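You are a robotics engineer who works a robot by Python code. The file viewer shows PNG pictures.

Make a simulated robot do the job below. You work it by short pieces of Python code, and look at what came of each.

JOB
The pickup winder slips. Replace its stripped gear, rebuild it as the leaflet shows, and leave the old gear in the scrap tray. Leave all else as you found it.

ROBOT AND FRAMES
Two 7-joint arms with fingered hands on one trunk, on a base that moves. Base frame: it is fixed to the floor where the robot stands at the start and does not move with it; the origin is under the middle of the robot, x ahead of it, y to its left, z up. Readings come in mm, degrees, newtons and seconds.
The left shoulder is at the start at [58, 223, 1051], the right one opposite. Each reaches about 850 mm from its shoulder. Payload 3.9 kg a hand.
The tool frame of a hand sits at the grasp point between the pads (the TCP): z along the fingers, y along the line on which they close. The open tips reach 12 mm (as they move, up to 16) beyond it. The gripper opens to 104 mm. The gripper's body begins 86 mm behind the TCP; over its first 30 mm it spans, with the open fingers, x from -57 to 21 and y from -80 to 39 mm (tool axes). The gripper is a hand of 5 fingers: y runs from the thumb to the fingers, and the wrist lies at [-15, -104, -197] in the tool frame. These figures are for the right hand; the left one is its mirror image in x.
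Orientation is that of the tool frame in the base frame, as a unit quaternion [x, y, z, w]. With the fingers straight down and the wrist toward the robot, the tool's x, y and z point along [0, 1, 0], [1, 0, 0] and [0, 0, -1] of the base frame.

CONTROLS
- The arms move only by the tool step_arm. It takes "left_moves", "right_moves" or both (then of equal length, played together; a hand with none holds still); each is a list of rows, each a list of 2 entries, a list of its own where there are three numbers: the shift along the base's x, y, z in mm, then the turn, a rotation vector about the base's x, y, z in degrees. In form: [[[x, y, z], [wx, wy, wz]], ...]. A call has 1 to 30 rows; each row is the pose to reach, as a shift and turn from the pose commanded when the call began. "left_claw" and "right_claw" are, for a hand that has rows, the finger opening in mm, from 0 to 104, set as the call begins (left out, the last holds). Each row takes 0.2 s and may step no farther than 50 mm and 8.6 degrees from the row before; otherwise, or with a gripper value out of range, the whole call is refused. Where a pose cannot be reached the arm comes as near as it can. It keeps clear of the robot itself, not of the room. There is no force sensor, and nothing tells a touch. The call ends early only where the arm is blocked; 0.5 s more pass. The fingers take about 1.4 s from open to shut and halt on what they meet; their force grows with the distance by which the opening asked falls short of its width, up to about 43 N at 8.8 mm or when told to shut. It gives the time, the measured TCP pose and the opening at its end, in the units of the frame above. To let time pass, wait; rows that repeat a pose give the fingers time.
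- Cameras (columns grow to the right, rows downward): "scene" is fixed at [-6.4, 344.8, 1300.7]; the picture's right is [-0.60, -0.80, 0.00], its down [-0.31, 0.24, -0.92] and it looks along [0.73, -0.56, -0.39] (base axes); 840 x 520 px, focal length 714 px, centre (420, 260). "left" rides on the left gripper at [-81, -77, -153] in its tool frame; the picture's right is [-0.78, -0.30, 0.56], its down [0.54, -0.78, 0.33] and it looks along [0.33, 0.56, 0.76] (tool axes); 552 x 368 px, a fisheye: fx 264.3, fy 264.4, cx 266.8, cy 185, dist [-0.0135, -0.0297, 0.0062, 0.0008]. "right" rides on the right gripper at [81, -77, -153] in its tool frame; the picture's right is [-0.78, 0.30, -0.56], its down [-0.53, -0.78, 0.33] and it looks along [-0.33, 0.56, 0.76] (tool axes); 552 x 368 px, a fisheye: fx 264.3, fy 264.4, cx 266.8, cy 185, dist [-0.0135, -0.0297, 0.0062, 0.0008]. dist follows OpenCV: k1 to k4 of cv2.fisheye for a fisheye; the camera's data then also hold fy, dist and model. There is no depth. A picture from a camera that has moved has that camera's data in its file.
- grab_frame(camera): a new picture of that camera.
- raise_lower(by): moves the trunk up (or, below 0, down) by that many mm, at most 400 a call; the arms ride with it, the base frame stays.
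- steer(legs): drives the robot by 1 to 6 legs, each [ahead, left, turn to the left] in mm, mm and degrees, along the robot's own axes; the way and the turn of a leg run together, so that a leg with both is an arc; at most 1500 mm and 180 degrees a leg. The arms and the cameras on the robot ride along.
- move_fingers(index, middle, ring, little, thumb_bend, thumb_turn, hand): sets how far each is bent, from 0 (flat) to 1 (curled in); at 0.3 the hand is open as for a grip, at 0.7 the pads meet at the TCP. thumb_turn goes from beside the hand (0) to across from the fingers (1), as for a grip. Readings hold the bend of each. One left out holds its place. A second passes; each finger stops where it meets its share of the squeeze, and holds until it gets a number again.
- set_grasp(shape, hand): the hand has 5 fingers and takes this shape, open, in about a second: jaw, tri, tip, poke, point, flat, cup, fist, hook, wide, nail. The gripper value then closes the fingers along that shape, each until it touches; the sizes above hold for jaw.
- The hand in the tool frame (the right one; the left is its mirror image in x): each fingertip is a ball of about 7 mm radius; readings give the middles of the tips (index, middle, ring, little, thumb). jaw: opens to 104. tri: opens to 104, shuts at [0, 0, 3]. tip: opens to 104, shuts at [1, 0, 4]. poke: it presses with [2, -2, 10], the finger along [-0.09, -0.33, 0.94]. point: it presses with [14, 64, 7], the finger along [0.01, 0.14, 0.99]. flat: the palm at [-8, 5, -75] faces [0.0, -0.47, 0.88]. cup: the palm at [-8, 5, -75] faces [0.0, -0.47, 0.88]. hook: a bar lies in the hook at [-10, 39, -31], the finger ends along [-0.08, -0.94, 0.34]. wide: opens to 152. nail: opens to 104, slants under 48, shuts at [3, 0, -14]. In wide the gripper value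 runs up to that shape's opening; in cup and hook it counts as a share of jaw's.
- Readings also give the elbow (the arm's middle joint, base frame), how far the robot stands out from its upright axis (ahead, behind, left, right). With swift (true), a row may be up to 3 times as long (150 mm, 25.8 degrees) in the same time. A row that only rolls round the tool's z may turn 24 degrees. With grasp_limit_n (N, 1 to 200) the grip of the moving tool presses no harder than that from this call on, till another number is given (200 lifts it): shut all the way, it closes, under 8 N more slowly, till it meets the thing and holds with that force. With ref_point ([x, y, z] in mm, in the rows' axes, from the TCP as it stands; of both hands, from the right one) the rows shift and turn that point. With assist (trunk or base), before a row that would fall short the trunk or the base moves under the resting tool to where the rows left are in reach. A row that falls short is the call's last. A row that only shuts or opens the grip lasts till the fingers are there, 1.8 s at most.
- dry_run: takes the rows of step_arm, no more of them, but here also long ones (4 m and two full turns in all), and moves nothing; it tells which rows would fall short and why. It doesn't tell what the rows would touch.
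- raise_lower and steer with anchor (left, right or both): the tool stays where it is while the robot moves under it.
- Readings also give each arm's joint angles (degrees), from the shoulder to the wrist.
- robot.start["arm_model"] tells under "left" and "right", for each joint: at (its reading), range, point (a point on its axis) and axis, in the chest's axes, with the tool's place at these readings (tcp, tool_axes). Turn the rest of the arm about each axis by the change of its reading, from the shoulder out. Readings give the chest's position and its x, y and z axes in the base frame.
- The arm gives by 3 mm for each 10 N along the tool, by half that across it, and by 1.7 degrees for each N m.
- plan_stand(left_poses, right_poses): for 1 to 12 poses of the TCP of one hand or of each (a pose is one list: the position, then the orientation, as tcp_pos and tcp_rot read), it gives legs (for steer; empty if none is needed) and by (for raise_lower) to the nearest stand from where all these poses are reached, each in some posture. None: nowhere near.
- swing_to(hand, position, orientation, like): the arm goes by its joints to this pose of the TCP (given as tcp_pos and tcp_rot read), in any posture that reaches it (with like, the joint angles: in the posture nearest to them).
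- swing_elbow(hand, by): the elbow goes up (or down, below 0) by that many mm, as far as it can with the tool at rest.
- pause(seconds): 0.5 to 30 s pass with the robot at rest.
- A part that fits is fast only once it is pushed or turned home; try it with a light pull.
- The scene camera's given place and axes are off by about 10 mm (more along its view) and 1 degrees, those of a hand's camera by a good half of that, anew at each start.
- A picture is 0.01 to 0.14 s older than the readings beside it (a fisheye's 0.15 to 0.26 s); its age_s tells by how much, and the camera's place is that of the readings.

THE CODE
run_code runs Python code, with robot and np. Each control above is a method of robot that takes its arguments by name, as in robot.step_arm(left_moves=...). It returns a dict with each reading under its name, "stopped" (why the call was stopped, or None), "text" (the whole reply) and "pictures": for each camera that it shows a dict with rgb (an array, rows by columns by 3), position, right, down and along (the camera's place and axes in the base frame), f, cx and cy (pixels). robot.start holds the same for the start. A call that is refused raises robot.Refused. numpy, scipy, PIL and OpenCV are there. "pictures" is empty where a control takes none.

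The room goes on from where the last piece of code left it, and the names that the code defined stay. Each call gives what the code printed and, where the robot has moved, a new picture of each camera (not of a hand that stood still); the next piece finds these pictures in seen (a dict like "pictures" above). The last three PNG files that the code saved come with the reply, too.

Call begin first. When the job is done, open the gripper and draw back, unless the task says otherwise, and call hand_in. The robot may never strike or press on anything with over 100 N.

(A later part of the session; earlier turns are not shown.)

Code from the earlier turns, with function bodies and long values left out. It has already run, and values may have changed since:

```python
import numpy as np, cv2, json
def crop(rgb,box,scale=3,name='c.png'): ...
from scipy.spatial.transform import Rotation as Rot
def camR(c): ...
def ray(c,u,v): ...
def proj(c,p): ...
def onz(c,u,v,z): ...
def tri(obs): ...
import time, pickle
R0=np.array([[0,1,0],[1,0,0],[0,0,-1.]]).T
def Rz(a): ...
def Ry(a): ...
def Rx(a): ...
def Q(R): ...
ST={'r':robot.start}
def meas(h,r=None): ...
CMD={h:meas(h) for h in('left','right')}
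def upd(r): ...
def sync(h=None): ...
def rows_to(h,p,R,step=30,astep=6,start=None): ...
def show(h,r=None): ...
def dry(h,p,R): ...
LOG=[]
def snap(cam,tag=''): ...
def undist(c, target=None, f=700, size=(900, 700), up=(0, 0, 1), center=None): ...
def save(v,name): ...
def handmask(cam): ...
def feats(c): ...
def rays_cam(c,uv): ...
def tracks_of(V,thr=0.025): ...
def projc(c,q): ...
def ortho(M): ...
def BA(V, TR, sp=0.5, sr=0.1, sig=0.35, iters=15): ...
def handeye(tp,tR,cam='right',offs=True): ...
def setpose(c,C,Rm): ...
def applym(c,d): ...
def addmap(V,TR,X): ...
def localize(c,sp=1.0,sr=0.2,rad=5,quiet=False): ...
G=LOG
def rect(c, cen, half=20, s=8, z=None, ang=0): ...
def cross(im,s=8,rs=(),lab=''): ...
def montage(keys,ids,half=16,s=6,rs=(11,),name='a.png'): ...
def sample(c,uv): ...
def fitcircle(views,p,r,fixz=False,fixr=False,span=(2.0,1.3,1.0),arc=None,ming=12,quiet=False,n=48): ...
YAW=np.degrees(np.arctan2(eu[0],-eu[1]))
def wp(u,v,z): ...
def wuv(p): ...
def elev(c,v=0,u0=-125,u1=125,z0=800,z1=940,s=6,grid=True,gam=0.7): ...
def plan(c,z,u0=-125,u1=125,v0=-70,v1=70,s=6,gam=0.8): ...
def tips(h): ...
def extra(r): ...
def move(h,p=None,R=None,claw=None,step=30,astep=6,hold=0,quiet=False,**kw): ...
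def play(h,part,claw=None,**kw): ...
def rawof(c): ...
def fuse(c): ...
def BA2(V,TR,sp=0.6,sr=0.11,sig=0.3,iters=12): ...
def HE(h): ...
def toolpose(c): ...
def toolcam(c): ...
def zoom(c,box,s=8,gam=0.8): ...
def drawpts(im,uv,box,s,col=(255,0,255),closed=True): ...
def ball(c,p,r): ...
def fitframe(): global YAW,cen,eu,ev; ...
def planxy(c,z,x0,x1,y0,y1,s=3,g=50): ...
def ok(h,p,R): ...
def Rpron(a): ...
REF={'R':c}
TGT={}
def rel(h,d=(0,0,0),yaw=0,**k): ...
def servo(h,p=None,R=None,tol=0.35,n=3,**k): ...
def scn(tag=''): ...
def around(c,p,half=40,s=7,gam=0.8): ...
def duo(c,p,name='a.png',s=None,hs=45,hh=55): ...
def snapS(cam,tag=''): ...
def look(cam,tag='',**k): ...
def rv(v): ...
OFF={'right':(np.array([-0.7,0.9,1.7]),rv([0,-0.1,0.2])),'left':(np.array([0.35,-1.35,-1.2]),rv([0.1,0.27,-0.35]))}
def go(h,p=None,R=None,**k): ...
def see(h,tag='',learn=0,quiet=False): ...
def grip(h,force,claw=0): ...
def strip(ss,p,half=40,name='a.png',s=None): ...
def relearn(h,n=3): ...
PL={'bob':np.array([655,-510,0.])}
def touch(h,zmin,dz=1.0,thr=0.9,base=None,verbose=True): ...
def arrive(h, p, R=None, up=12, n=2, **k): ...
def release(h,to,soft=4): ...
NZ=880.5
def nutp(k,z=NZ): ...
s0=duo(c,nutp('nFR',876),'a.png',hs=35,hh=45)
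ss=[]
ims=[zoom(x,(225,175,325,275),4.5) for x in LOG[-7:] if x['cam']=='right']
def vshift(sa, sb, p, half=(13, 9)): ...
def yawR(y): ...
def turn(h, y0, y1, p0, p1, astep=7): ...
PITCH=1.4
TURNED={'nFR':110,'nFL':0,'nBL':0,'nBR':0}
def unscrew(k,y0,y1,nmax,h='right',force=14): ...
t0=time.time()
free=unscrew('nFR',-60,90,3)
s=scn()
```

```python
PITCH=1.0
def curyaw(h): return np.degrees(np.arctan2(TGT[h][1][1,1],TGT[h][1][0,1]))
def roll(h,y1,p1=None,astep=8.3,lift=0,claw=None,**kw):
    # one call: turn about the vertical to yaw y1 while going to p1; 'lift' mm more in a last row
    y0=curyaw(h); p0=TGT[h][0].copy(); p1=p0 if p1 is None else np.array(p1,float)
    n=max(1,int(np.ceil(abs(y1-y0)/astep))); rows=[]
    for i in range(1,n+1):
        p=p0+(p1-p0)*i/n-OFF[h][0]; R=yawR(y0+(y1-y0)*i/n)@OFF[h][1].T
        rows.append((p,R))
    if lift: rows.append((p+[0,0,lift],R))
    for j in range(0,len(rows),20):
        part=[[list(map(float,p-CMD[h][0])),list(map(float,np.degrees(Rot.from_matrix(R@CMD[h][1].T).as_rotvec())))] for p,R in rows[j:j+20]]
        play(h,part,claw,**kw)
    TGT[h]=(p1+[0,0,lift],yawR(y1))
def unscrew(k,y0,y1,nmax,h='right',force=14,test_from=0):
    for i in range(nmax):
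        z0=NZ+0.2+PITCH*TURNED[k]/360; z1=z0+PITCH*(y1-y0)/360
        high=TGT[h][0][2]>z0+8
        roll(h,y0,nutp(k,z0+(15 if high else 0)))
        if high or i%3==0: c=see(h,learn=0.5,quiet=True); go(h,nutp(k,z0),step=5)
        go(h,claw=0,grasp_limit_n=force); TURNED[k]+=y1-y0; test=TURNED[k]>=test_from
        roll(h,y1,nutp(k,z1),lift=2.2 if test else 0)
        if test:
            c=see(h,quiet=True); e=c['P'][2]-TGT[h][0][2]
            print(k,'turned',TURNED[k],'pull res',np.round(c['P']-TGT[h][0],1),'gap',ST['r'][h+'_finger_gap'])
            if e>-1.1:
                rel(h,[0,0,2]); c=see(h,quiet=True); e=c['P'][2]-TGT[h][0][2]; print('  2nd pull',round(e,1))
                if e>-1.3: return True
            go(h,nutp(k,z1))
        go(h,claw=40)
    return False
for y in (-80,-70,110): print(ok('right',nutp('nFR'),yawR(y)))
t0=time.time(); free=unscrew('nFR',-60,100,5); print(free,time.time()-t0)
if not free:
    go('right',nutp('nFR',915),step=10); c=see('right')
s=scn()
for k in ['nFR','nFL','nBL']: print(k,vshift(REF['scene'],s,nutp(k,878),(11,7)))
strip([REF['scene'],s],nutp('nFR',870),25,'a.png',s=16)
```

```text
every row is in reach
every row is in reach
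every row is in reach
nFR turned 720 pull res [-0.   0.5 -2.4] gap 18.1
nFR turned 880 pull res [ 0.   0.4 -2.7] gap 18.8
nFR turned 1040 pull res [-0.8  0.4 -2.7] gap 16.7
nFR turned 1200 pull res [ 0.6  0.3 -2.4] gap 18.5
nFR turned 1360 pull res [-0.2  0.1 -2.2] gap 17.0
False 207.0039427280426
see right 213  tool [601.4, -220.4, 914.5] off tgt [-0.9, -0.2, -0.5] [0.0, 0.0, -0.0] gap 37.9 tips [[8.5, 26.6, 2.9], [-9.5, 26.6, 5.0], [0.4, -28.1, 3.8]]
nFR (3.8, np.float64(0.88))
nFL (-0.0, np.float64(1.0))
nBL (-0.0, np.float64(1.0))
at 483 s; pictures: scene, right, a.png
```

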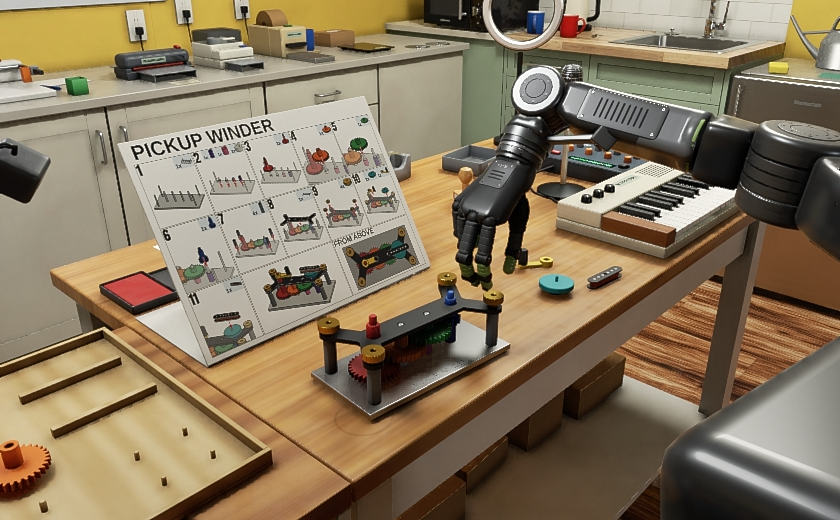

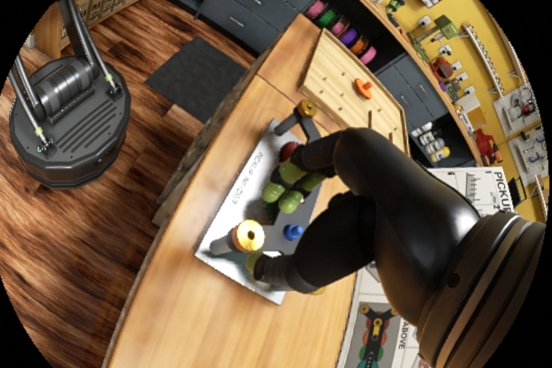

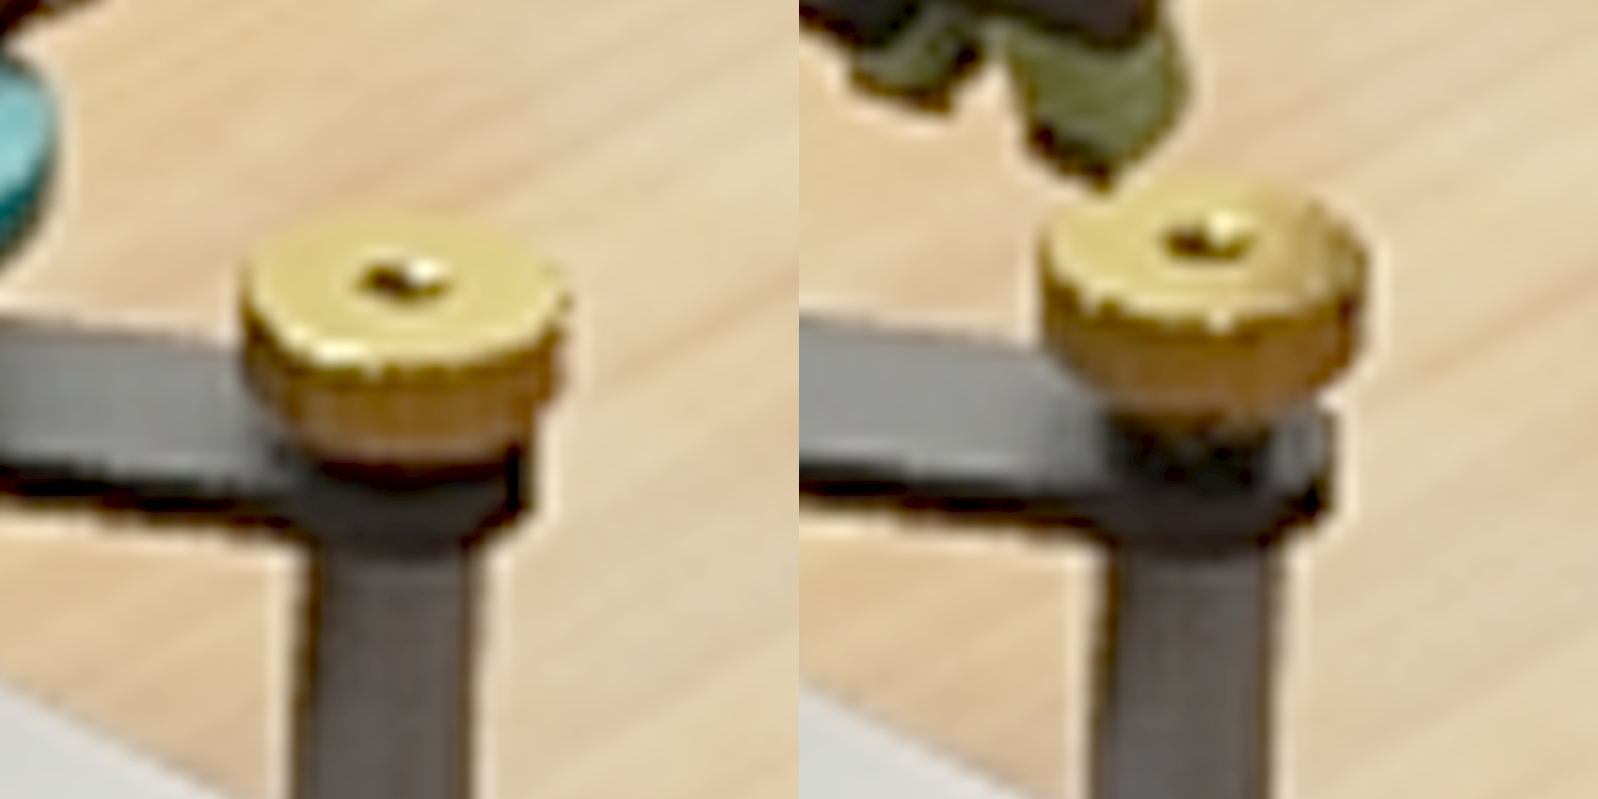

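```python
t0=time.time(); free=unscrew('nFR',-60,100,6); print(free,time.time()-t0)
if not free:
    go('right',nutp('nFR',915),step=10)
c=see('right'); s=scn()
for k in ['nFR','nFL','nBL']: print(k,vshift(REF['scene'],s,nutp(k,878),(11,7)))
duo(c,nutp('nFR',880),s=s,hs=30,hh=45)
```

```text
nFR turned 1520 pull res [-0.8  0.4 -0.3] gap 17.0
  2nd pull -0.6
True 40.54410457611084
see right 218  tool [601.8, -219.7, 888.6] off tgt [-0.5, 0.5, -0.5] [-0.1, -0.1, -0.0] gap 17.0 tips [[9.2, 15.3, 4.2], [-9.5, 15.1, 3.9], [0.0, -16.4, 2.6]]
nFR (10.95, np.float64(0.43))
nFL (-0.0, np.float64(1.0))
nBL (-0.0, np.float64(1.0))
at 497 s; pictures: scene, right, a.png
```

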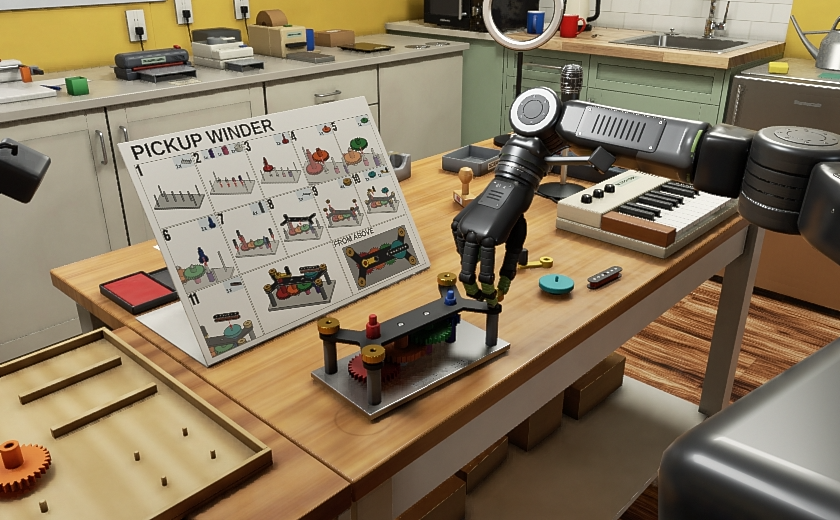

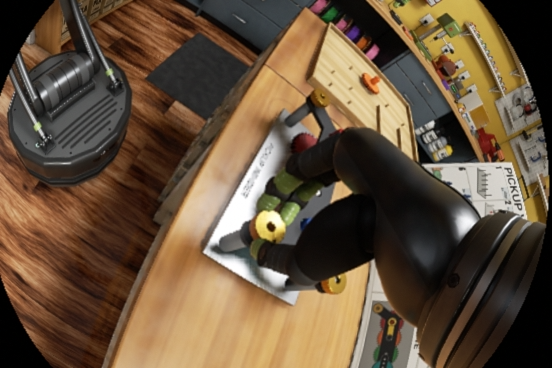

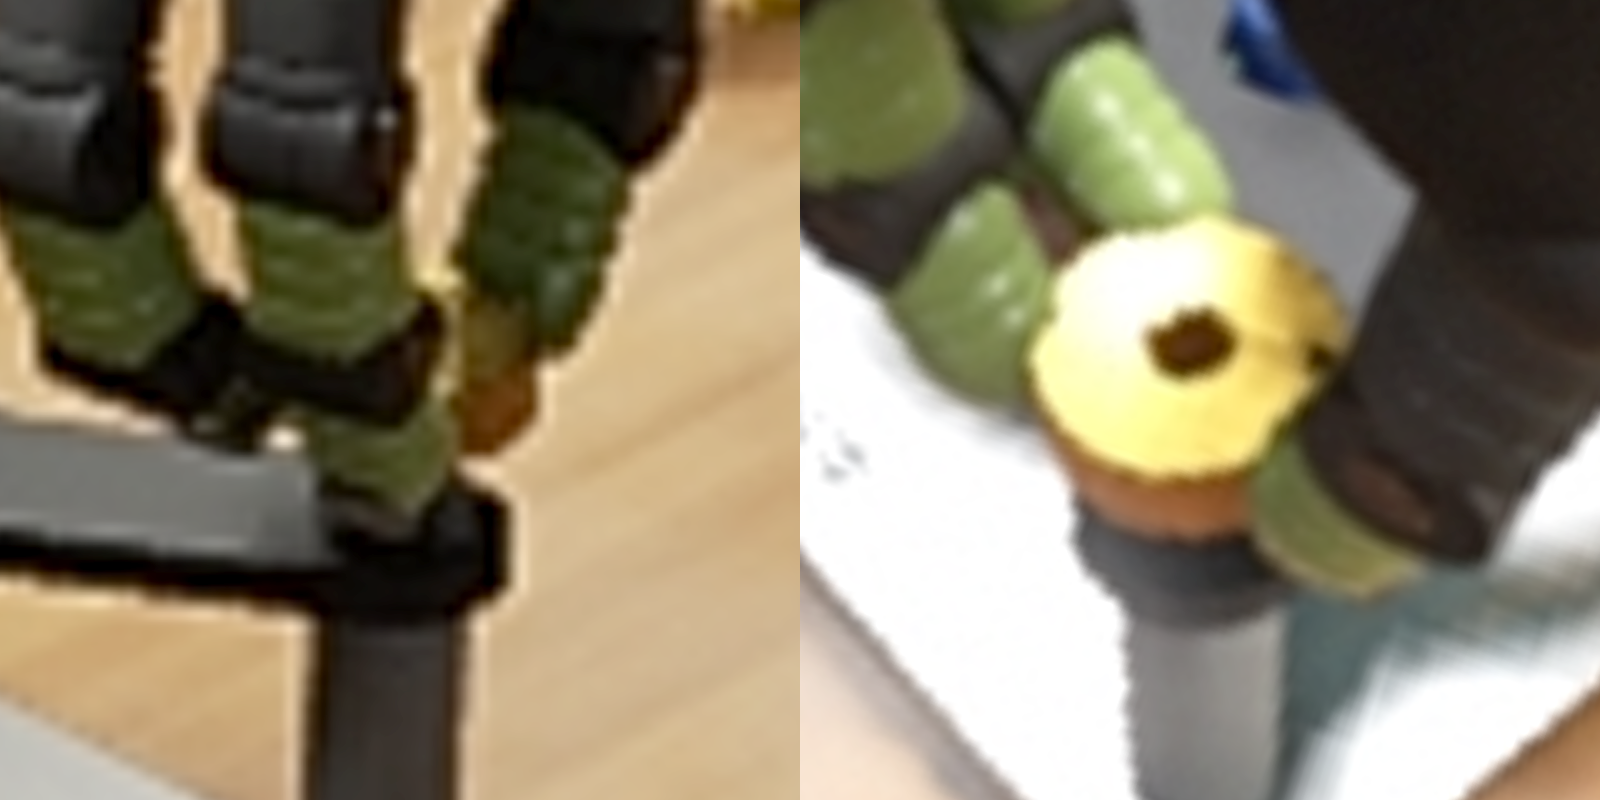

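```python
PL.update(nFR=np.array([618,-305,0.]),nBR=np.array([700,-300,0.]),nFL=np.array([622,-358,0.]),nBL=np.array([705,-352,0.]))
NUT={}
def park_nut(k,h='right'):
    go(h,claw=0,grasp_limit_n=7)
    go(h,nutp(k,897),step=3); go(h,nutp(k,935),step=12); roll(h,YAW,nutp(k,940)); c=see(h,'nut lifted')
    a=zoom(c,(225,175,325,275),5)
    p=PL[k]; go(h,p+[0,0,935]); go(h,p+[0,0,824],step=25); c=see(h,learn=0.6,quiet=True); go(h,p+[0,0,816.5],step=4)
    c=touch(h,812.4,thr=0.8); b=zoom(c,(225,175,325,275),5)
    go(h,p+[0,0,max(813.2,min(c['P'][2]-0.2,814.5))]); release(h,42,3); go(h,p+[0,0,838],step=8); c=see(h,'nut down')
    x=fitcircle([c],p+[0,0,813.6],12.9,fixz=True,fixr=True,span=(3,2,1.2),arc=0.2); NUT[k]=x[:3]
    save(np.hstack([a,b,cross(rect(c,x[:3],25,10,ang=YAW),10,(12.9,))]),'a.png'); go(h,p+[0,0,935],step=25)
park_nut('nFR'); s=scn(); save(around(s,nutp('nFR',860),60,7),'b.png')
```

```text
see right 220 nut lifted tool [601.6, -220.8, 940.3] off tgt [-0.8, -0.6, 0.3] [-0.1, -0.3, 0.2] gap 0.1 tips [[9.1, 3.8, 3.9], [-8.5, 2.7, 2.7], [0.0, -3.6, 3.5]]
touch [(815.5, 814.9, -0.1), (814.5, 814.9, 0.9)]
see right 225 nut down tool [618.9, -304.6, 838.2] off tgt [0.9, 0.4, 0.2] [0.0, -0.1, 0.2] gap 41.0 tips [[8.6, 28.3, 3.7], [-7.4, 28.0, 4.1], [0.4, -28.9, 2.5]]
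circle [613.11, -295.62, 813.6, 12.9] n 1 mad 0.0
at 517 s; pictures: scene, right, a.png, b.png
```

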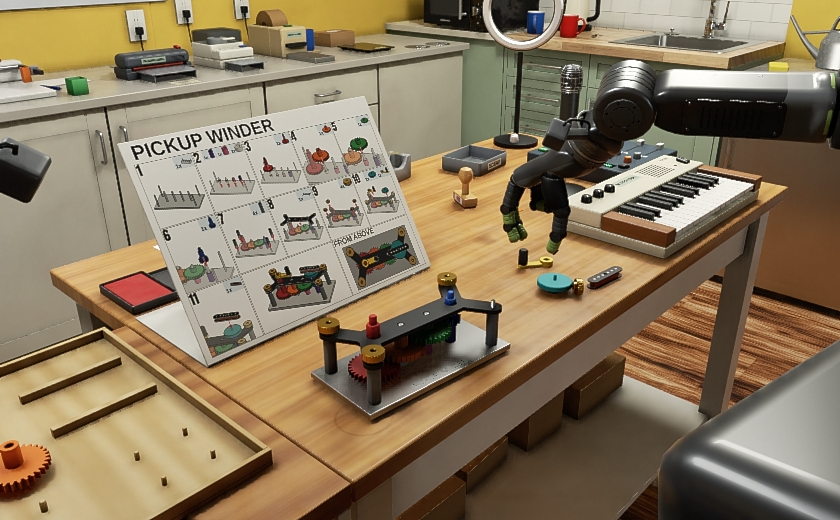

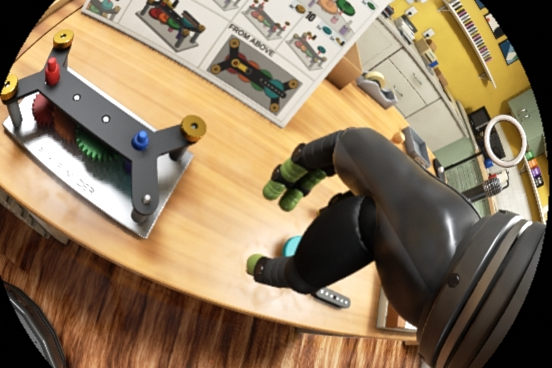

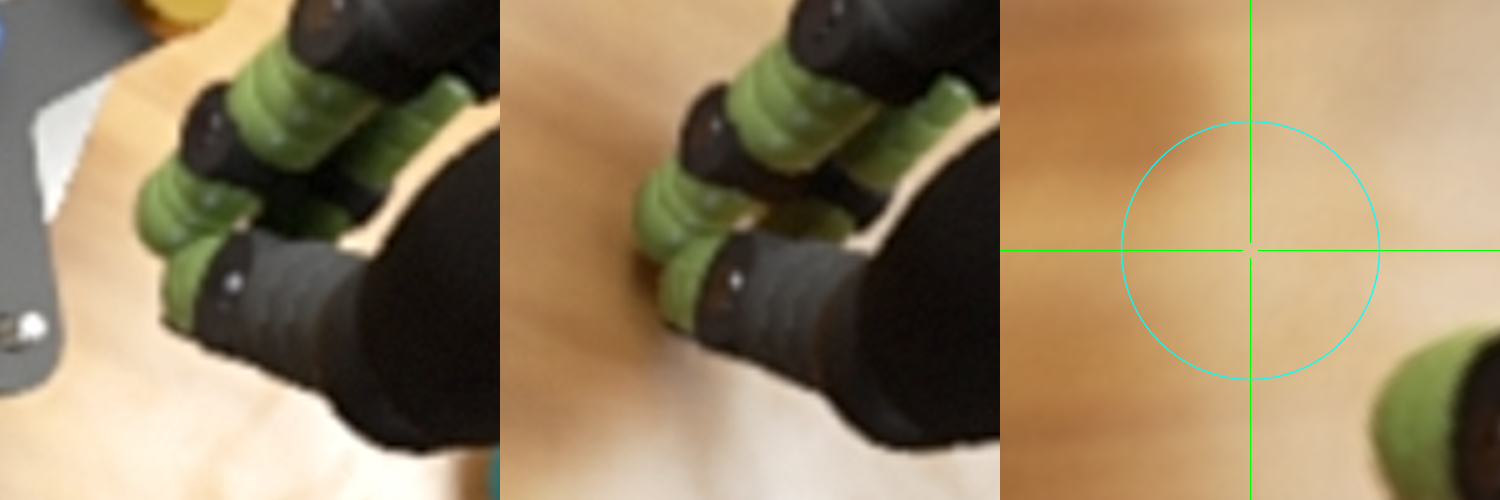

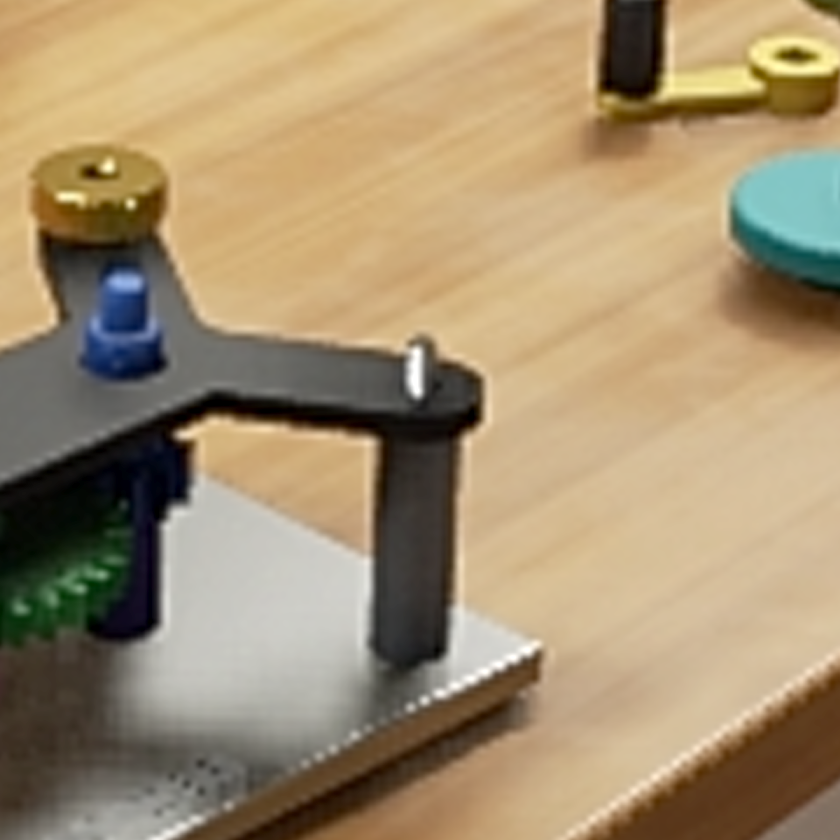

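```python
s=scn(); pn=onz(s,578,286,813); print(pn)
go('right',[650,-480,930],yawR(10)); c1=see('right')
go('right',[680,-480,880],yawR(10)); c2=see('right')
s=scn()
save(np.hstack([around(s,pn,35,9)[:630,:630],undist(c1,pn,f=2200,size=(630,630))['rgb'],undist(c2,pn,f=1800,size=(630,630))['rgb']]),'a.png')
```

```text
[ 650.6 -441.1  813. ]
see right 228  tool [649.0, -480.7, 930.2] off tgt [-1.0, -0.7, 0.2] [0.2, 0.2, -0.1] gap 41.0 tips [[8.6, 28.3, 3.7], [-7.4, 28.0, 4.1], [0.4, -28.9, 2.5]]
see right 229  tool [679.1, -479.8, 879.9] off tgt [-0.9, 0.2, -0.1] [0.2, 0.2, -0.2] gap 41.0 tips [[8.6, 28.3, 3.7], [-7.4, 28.0, 4.1], [0.4, -28.9, 2.5]]
at 522 s; pictures: scene, right, a.png
```

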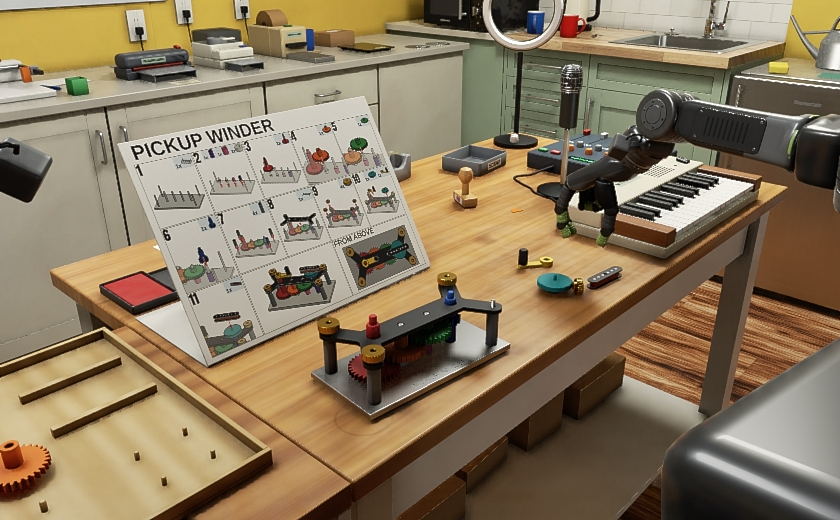

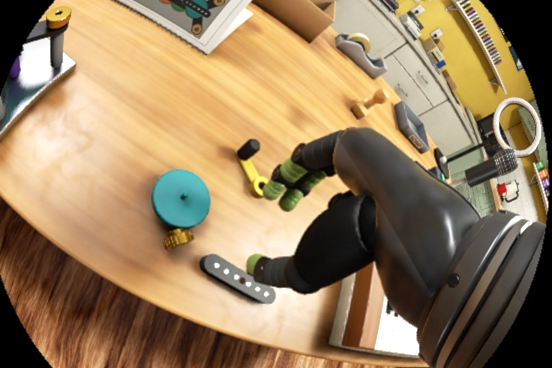

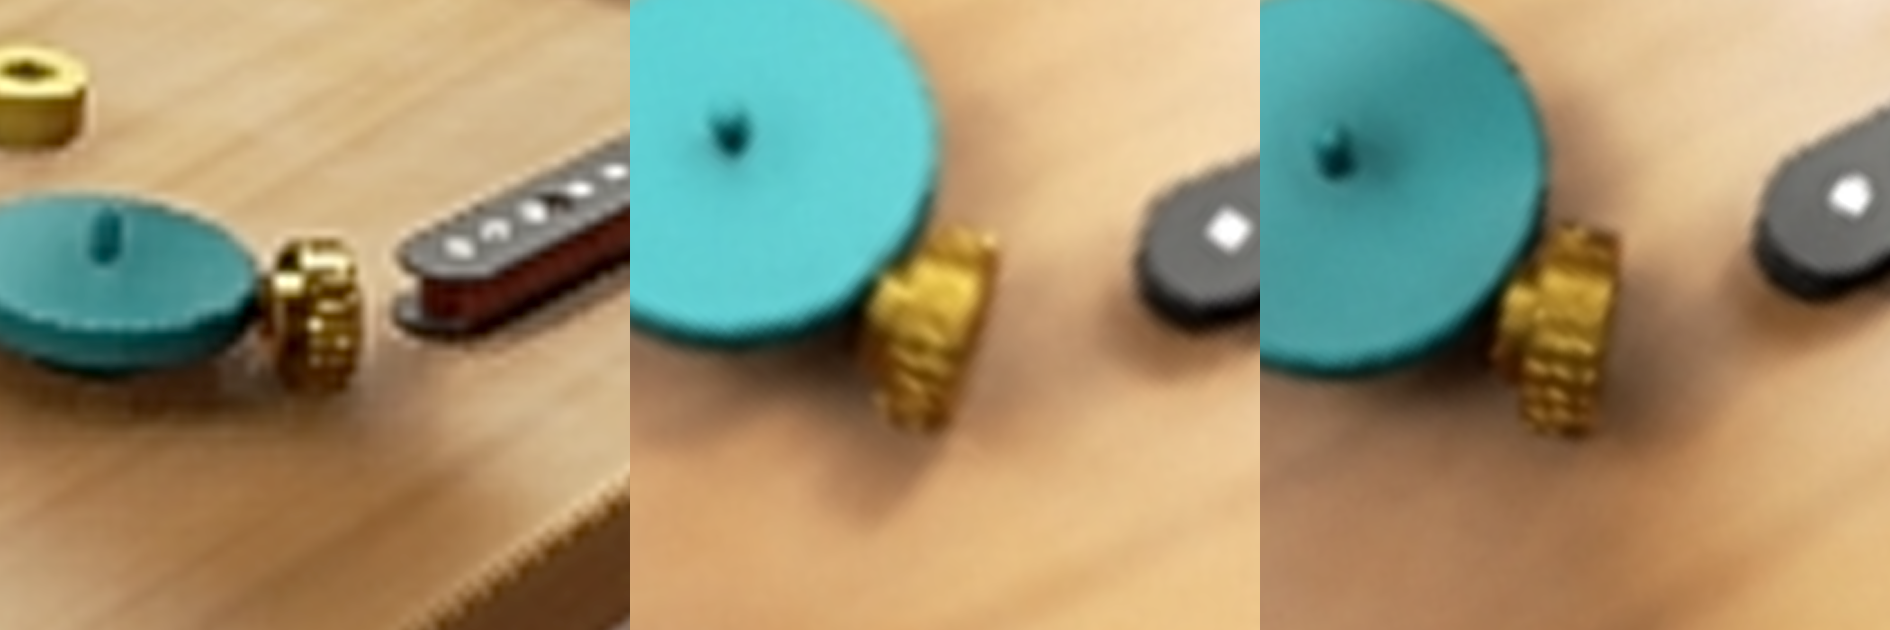

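```python
x=fitcircle([c1,c2],[676,-414,818.5],26.8,fixr=True,span=(4,2,1.2),arc=0.2); pp=x[:3].copy(); print(pp)
def tipsum(h='right'):
    r=ST['r']; return (r[h+'_finger_gap'],np.array(r[h+'_fingertips'])[[0,1,4]].tolist(),r[h+'_bend'])
def inhand(c,box=(225,175,325,275),s=4,lab=''):
    if c['cam']=='left': box=(534-box[2],box[1],534-box[0],box[3])
    im=zoom(c,box,s); cv2.putText(im,f"{c['id']} {lab}",(3,14),0,0.5,(255,255,255),1); return im
def sheet(ims,name='a.png',n=4):
    ims=list(ims)
    while len(ims)%n and len(ims)>n: ims.append(ims[0]*0)
    save(np.vstack([np.hstack(ims[i:i+n]) for i in range(0,len(ims),n)]),name)
go('right',np.r_[pp[:2],870],yawR(-35),claw=70)
c=arrive('right',np.r_[pp[:2],817.7],up=22); ims=[inhand(c)]
for g in (56,52,48,44):
    go('right',claw=g,grasp_limit_n=20); c=see('right',quiet=True); print(g,tipsum()); ims.append(inhand(c,lab=str(g)))
sheet(ims,n=3)
```

```text
circle [678.89, -419.99, 818.68, 26.8] n 55 mad 0.1
[ 678.9 -420.   818.7]
see right 233  tool [679.0, -420.2, 817.2] off tgt [0.1, -0.2, -0.5] [-0.3, 0.3, 0.1] gap 71.9 tips [[8.7, 42.9, 3.7], [-8.4, 41.8, 4.7], [0.4, -43.8, 3.5]]
56 (55.2, [[7.5, 34.3, 4.5], [-7.7, 35.0, 3.8], [-0.4, -36.1, 2.7]], [0.48, 0.48, 0.95, 0.96, 0.48, 1.0])
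52 (51.8, [[9.1, 33.1, 4.0], [-7.8, 33.2, 4.1], [0.0, -33.9, 3.0]], [0.5, 0.5, 0.95, 0.96, 0.5, 1.0])
48 (47.3, [[8.9, 32.5, 4.3], [-8.8, 31.3, 3.9], [0.2, -32.2, 3.4]], [0.51, 0.52, 1.0, 1.0, 0.52, 1.0])
44 (45.8, [[9.4, 31.1, 3.7], [-8.7, 30.2, 4.4], [-0.4, -31.4, 2.9]], [0.51, 0.52, 1.0, 1.0, 0.53, 1.0])
at 535 s; pictures: scene, right, a.png
```

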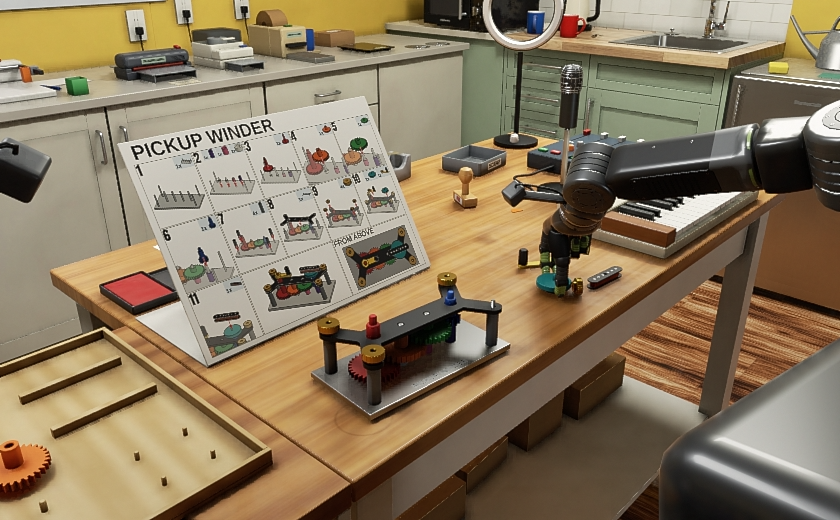

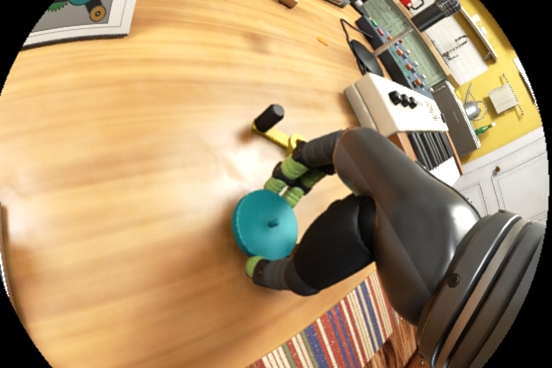

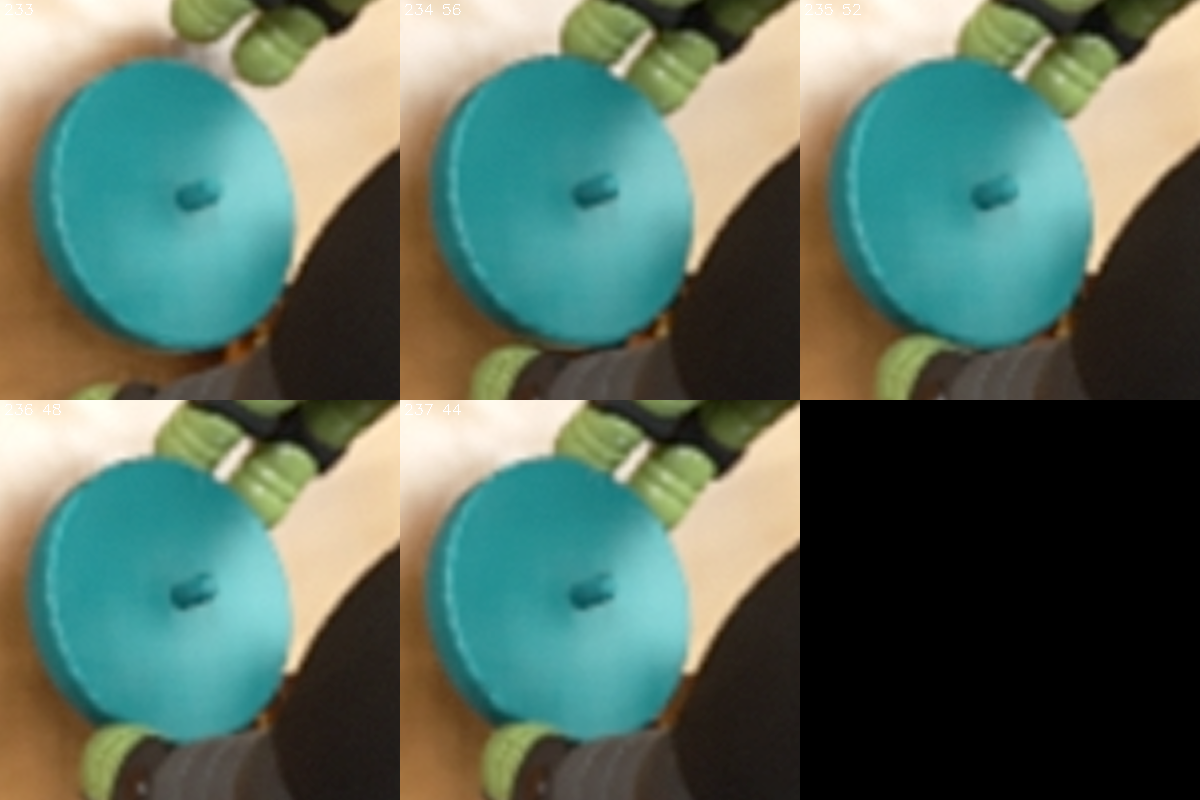

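```python
PL['plat']=np.array([712,-365,0.])
rel('right',[0,0,2.2]); rel('right',[6,6,0],step=3); c=see('right'); ims=[inhand(c)]
go('right',PL['plat']+[0,0,820],step=12); c=see('right'); ims.append(inhand(c))
upd(robot.pause(seconds=10)); c=see('right'); ims.append(inhand(c))
go('right',PL['plat']+[0,0,817.6]); go('right',claw=68); go('right',PL['plat']+[0,0,850],step=10); c=see('right'); ims.append(inhand(c)); sheet(ims)
x=fitcircle([c],PL['plat']+[0,0,818.6],26.8,fixz=True,arc=0.0); PL['plat_c']=x[:3].copy()
go('right',[680,-480,880],yawR(10)); c2=see('right'); s=scn()
save(np.hstack([around(s,pn,35,9)[:630,:630],cross(rect(c2,[650,-443,813.5],35,9),9),cross(rect(s,[650,-443,813.5],35,9),9)]),'b.png'); print(c2['position'])
```

```text
see right 238  tool [684.4, -413.5, 819.9] off tgt [-0.5, 0.5, 0.0] [-0.2, 0.3, 0.0] gap 46.3 tips [[9.4, 31.1, 3.7], [-9.4, 30.9, 2.8], [1.1, -30.8, 2.6]]
see right 239  tool [711.4, -364.9, 819.9] off tgt [-0.6, 0.1, -0.1] [-0.3, 0.3, -0.0] gap 46.0 tips [[9.4, 31.1, 3.7], [-8.4, 29.3, 3.8], [0.1, -31.3, 2.9]]
see right 240  tool [711.2, -365.1, 819.9] off tgt [-0.8, -0.1, -0.1] [-0.3, 0.3, -0.0] gap 46.0 tips [[7.8, 31.0, 3.9], [-8.4, 29.3, 3.8], [0.1, -31.3, 2.9]]
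see right 241  tool [712.1, -364.8, 849.2] off tgt [0.1, 0.2, -0.8] [-0.4, 0.3, -0.1] gap 69.9 tips [[8.0, 40.5, 4.6], [-8.8, 41.4, 3.6], [-0.4, -42.3, 3.2]]
circle [713.31, -363.07, 818.6, 26.62] n 24 mad 0.08
see right 242  tool [680.0, -480.0, 879.7] off tgt [-0.0, 0.0, -0.3] [-0.1, 0.3, 0.0] gap 69.9 tips [[8.0, 40.5, 4.6], [-8.8, 41.4, 3.6], [-0.4, -42.3, 3.2]]
[ 585.  -413.4 1031.2]
at 556 s; pictures: scene, right, a.png, b.png
```

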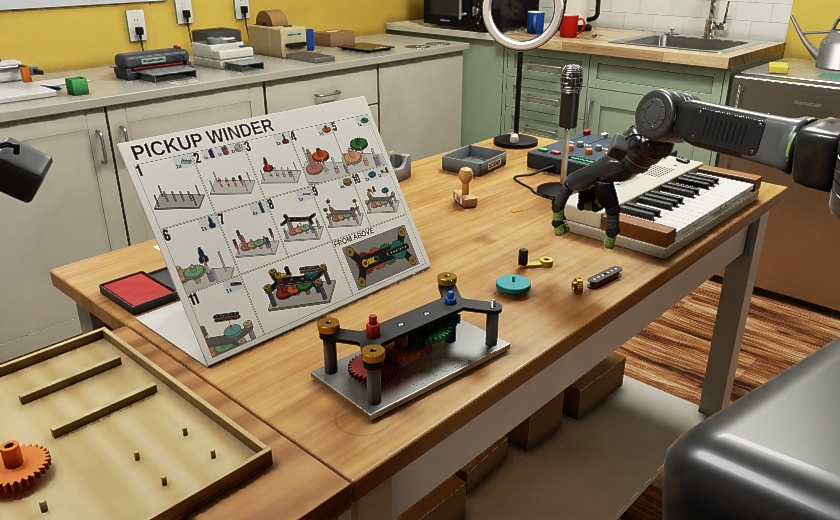

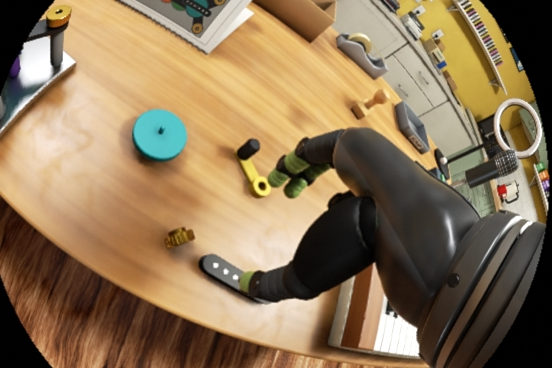

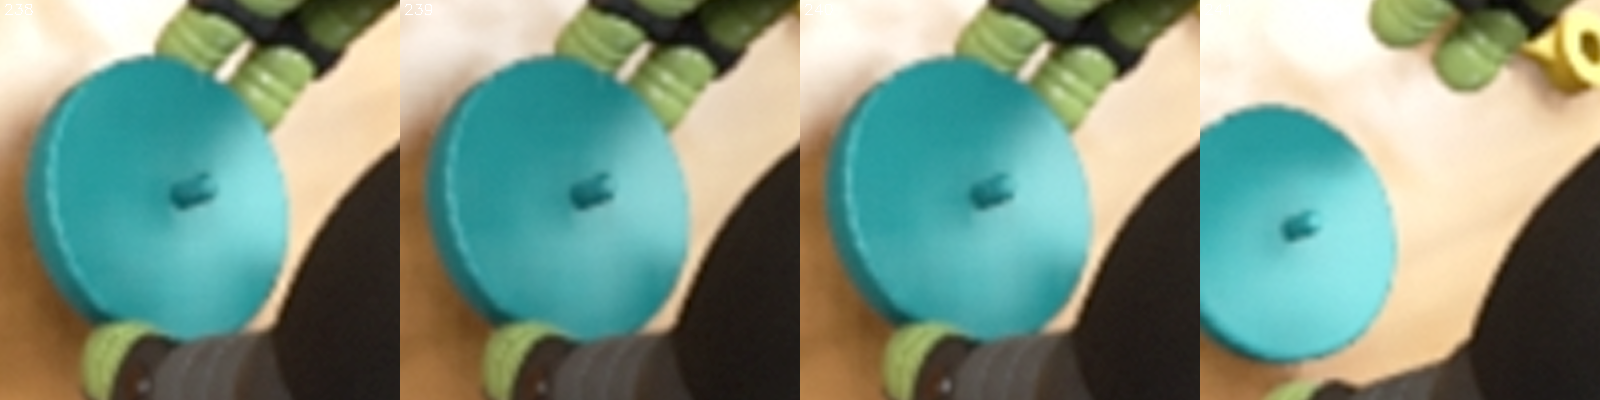

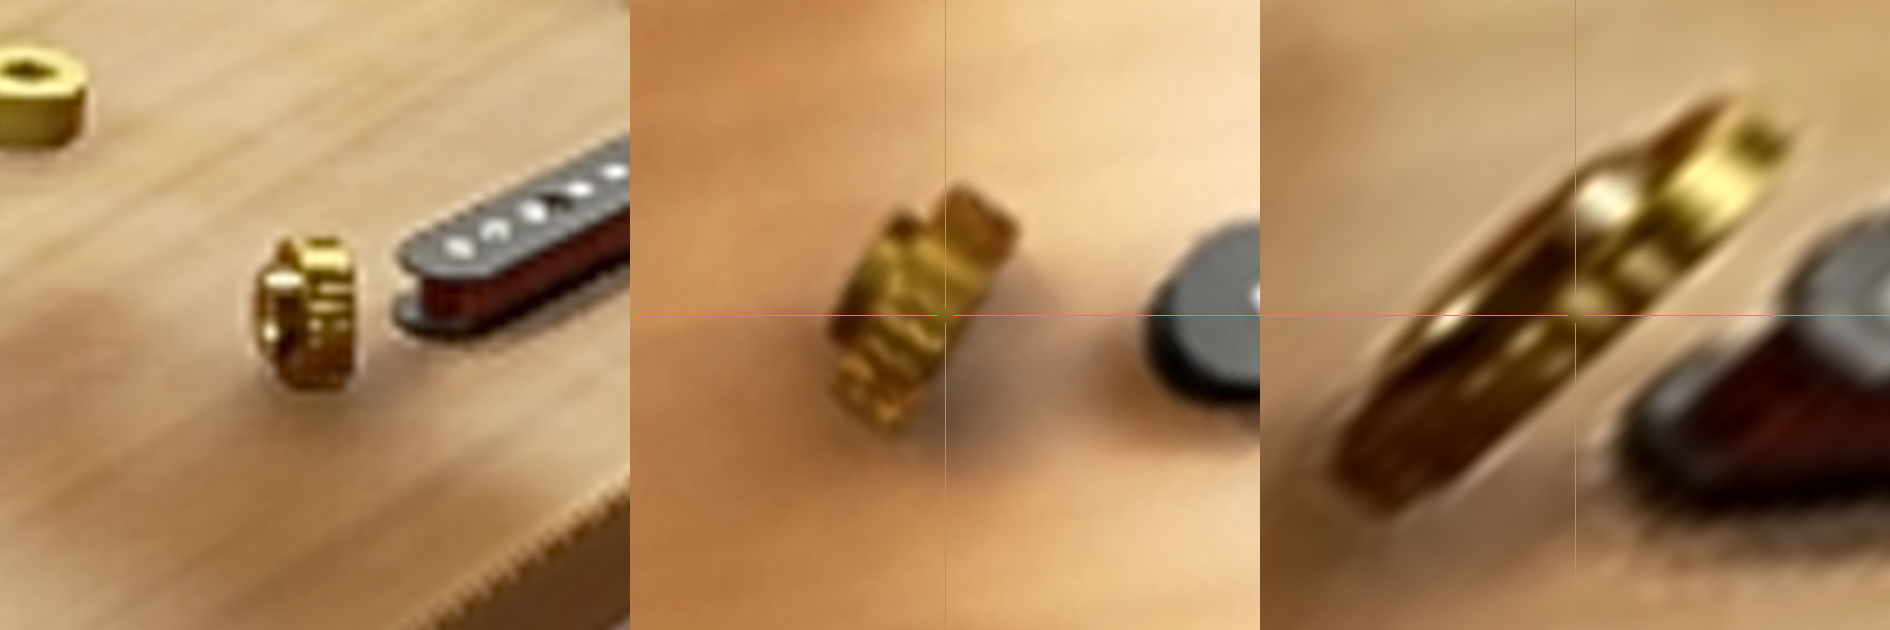

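```python
nc=np.array([650.8,-440.8,0]); d=np.array([np.cos(np.radians(59)),np.sin(np.radians(59)),0])
go('right',nc+12*d+[0,0,870],yawR(59),claw=42)
c=arrive('right',nc+12*d+[0,0,825.5],up=22); ims=[inhand(c)]; ss=[scn()]
for i in range(3):
    rel('right',4*d,step=1); c=see('right',quiet=True); ims.append(inhand(c)); ss.append(scn())
sheet(ims); strip(ss,nc+[0,0,815],30,'b.png')
```

```text
NOTE: right hand out of reach, approached as far as the arm can: row 9 (row 9: joint 4 at its end (1 is at the shoulder); short by 5.0 mm and 5.0 degrees)
right tcp [ 660.  -436.6  869.2] err [-0.  -5.5 -0.9] rot err [ 0.  -0.1 -5.1] gap 40.2 J [100  30 -85   2 121 -86 -83]
Traceback (most recent call last):
  File "code49", line 3, in <module>
    go('right',nc+12*d+[0,0,870],yawR(59),claw=42)
    ~~^^^^^^^^^^^^^^^^^^^^^^^^^^^^^^^^^^^^^^^^^^^^
  File "code25", line 7, in go
    return move(h,p-OFF[h][0],R@OFF[h][1].T,**k)
  File "code15", line 10, in move
    r=play(h,rows[:30],claw,**kw)
  File "code15", line 23, in play
    show(h); sync(h); raise RuntimeError('stopped or short')
                      ^^^^^^^^^^^^^^^^^^^^^^^^^^^^^^^^^^^^^^
RuntimeError: stopped or short
at 559 s; pictures: scene, right
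```

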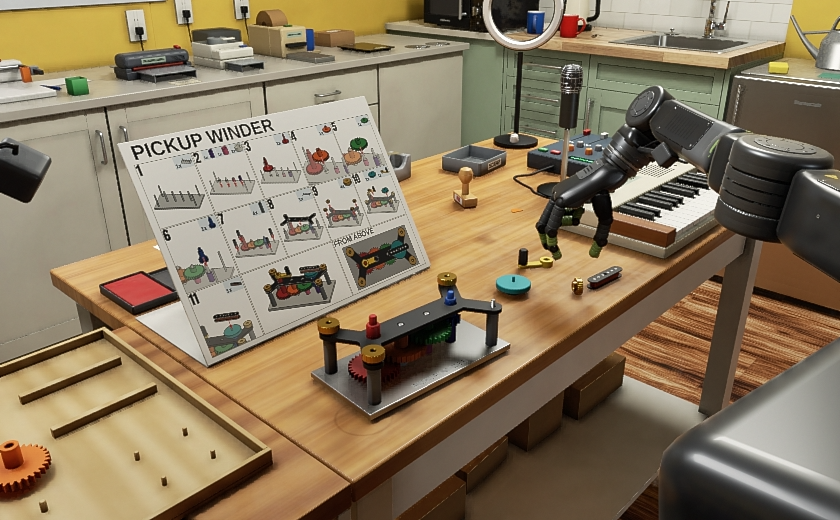

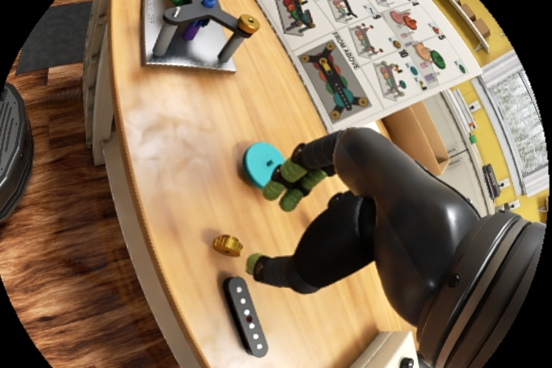

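```python
def yh(y): return np.array([np.cos(np.radians(y)),np.sin(np.radians(y)),0])
p0=nc-15.5*d+28*yh(25)
go('right',p0+[0,0,870],yawR(25)); relearn('right')
c=arrive('right',p0+[0,0,825.5],up=18); ims=[inhand(c,(205,200,305,300))]; ss=[scn()]
for i in range(3):
    rel('right',4*d,step=1); c=see('right',quiet=True); ims.append(inhand(c,(205,200,305,300))); ss.append(scn())
sheet(ims); strip(ss,nc+[0,0,815],30,'b.png')
```

```text
OFF [-1.55, 1.38, 1.69] [-0.08, 0.23, 0.01]
see right 249  tool [668.4, -441.8, 826.0] off tgt [0.2, 0.4, 0.5] [0.1, 0.2, 0.2] gap 40.2 tips [[9.5, 27.6, 3.6], [-8.9, 28.1, 3.7], [-0.7, -28.3, 2.8]]
at 575 s; pictures: scene, right, a.png, b.png
```

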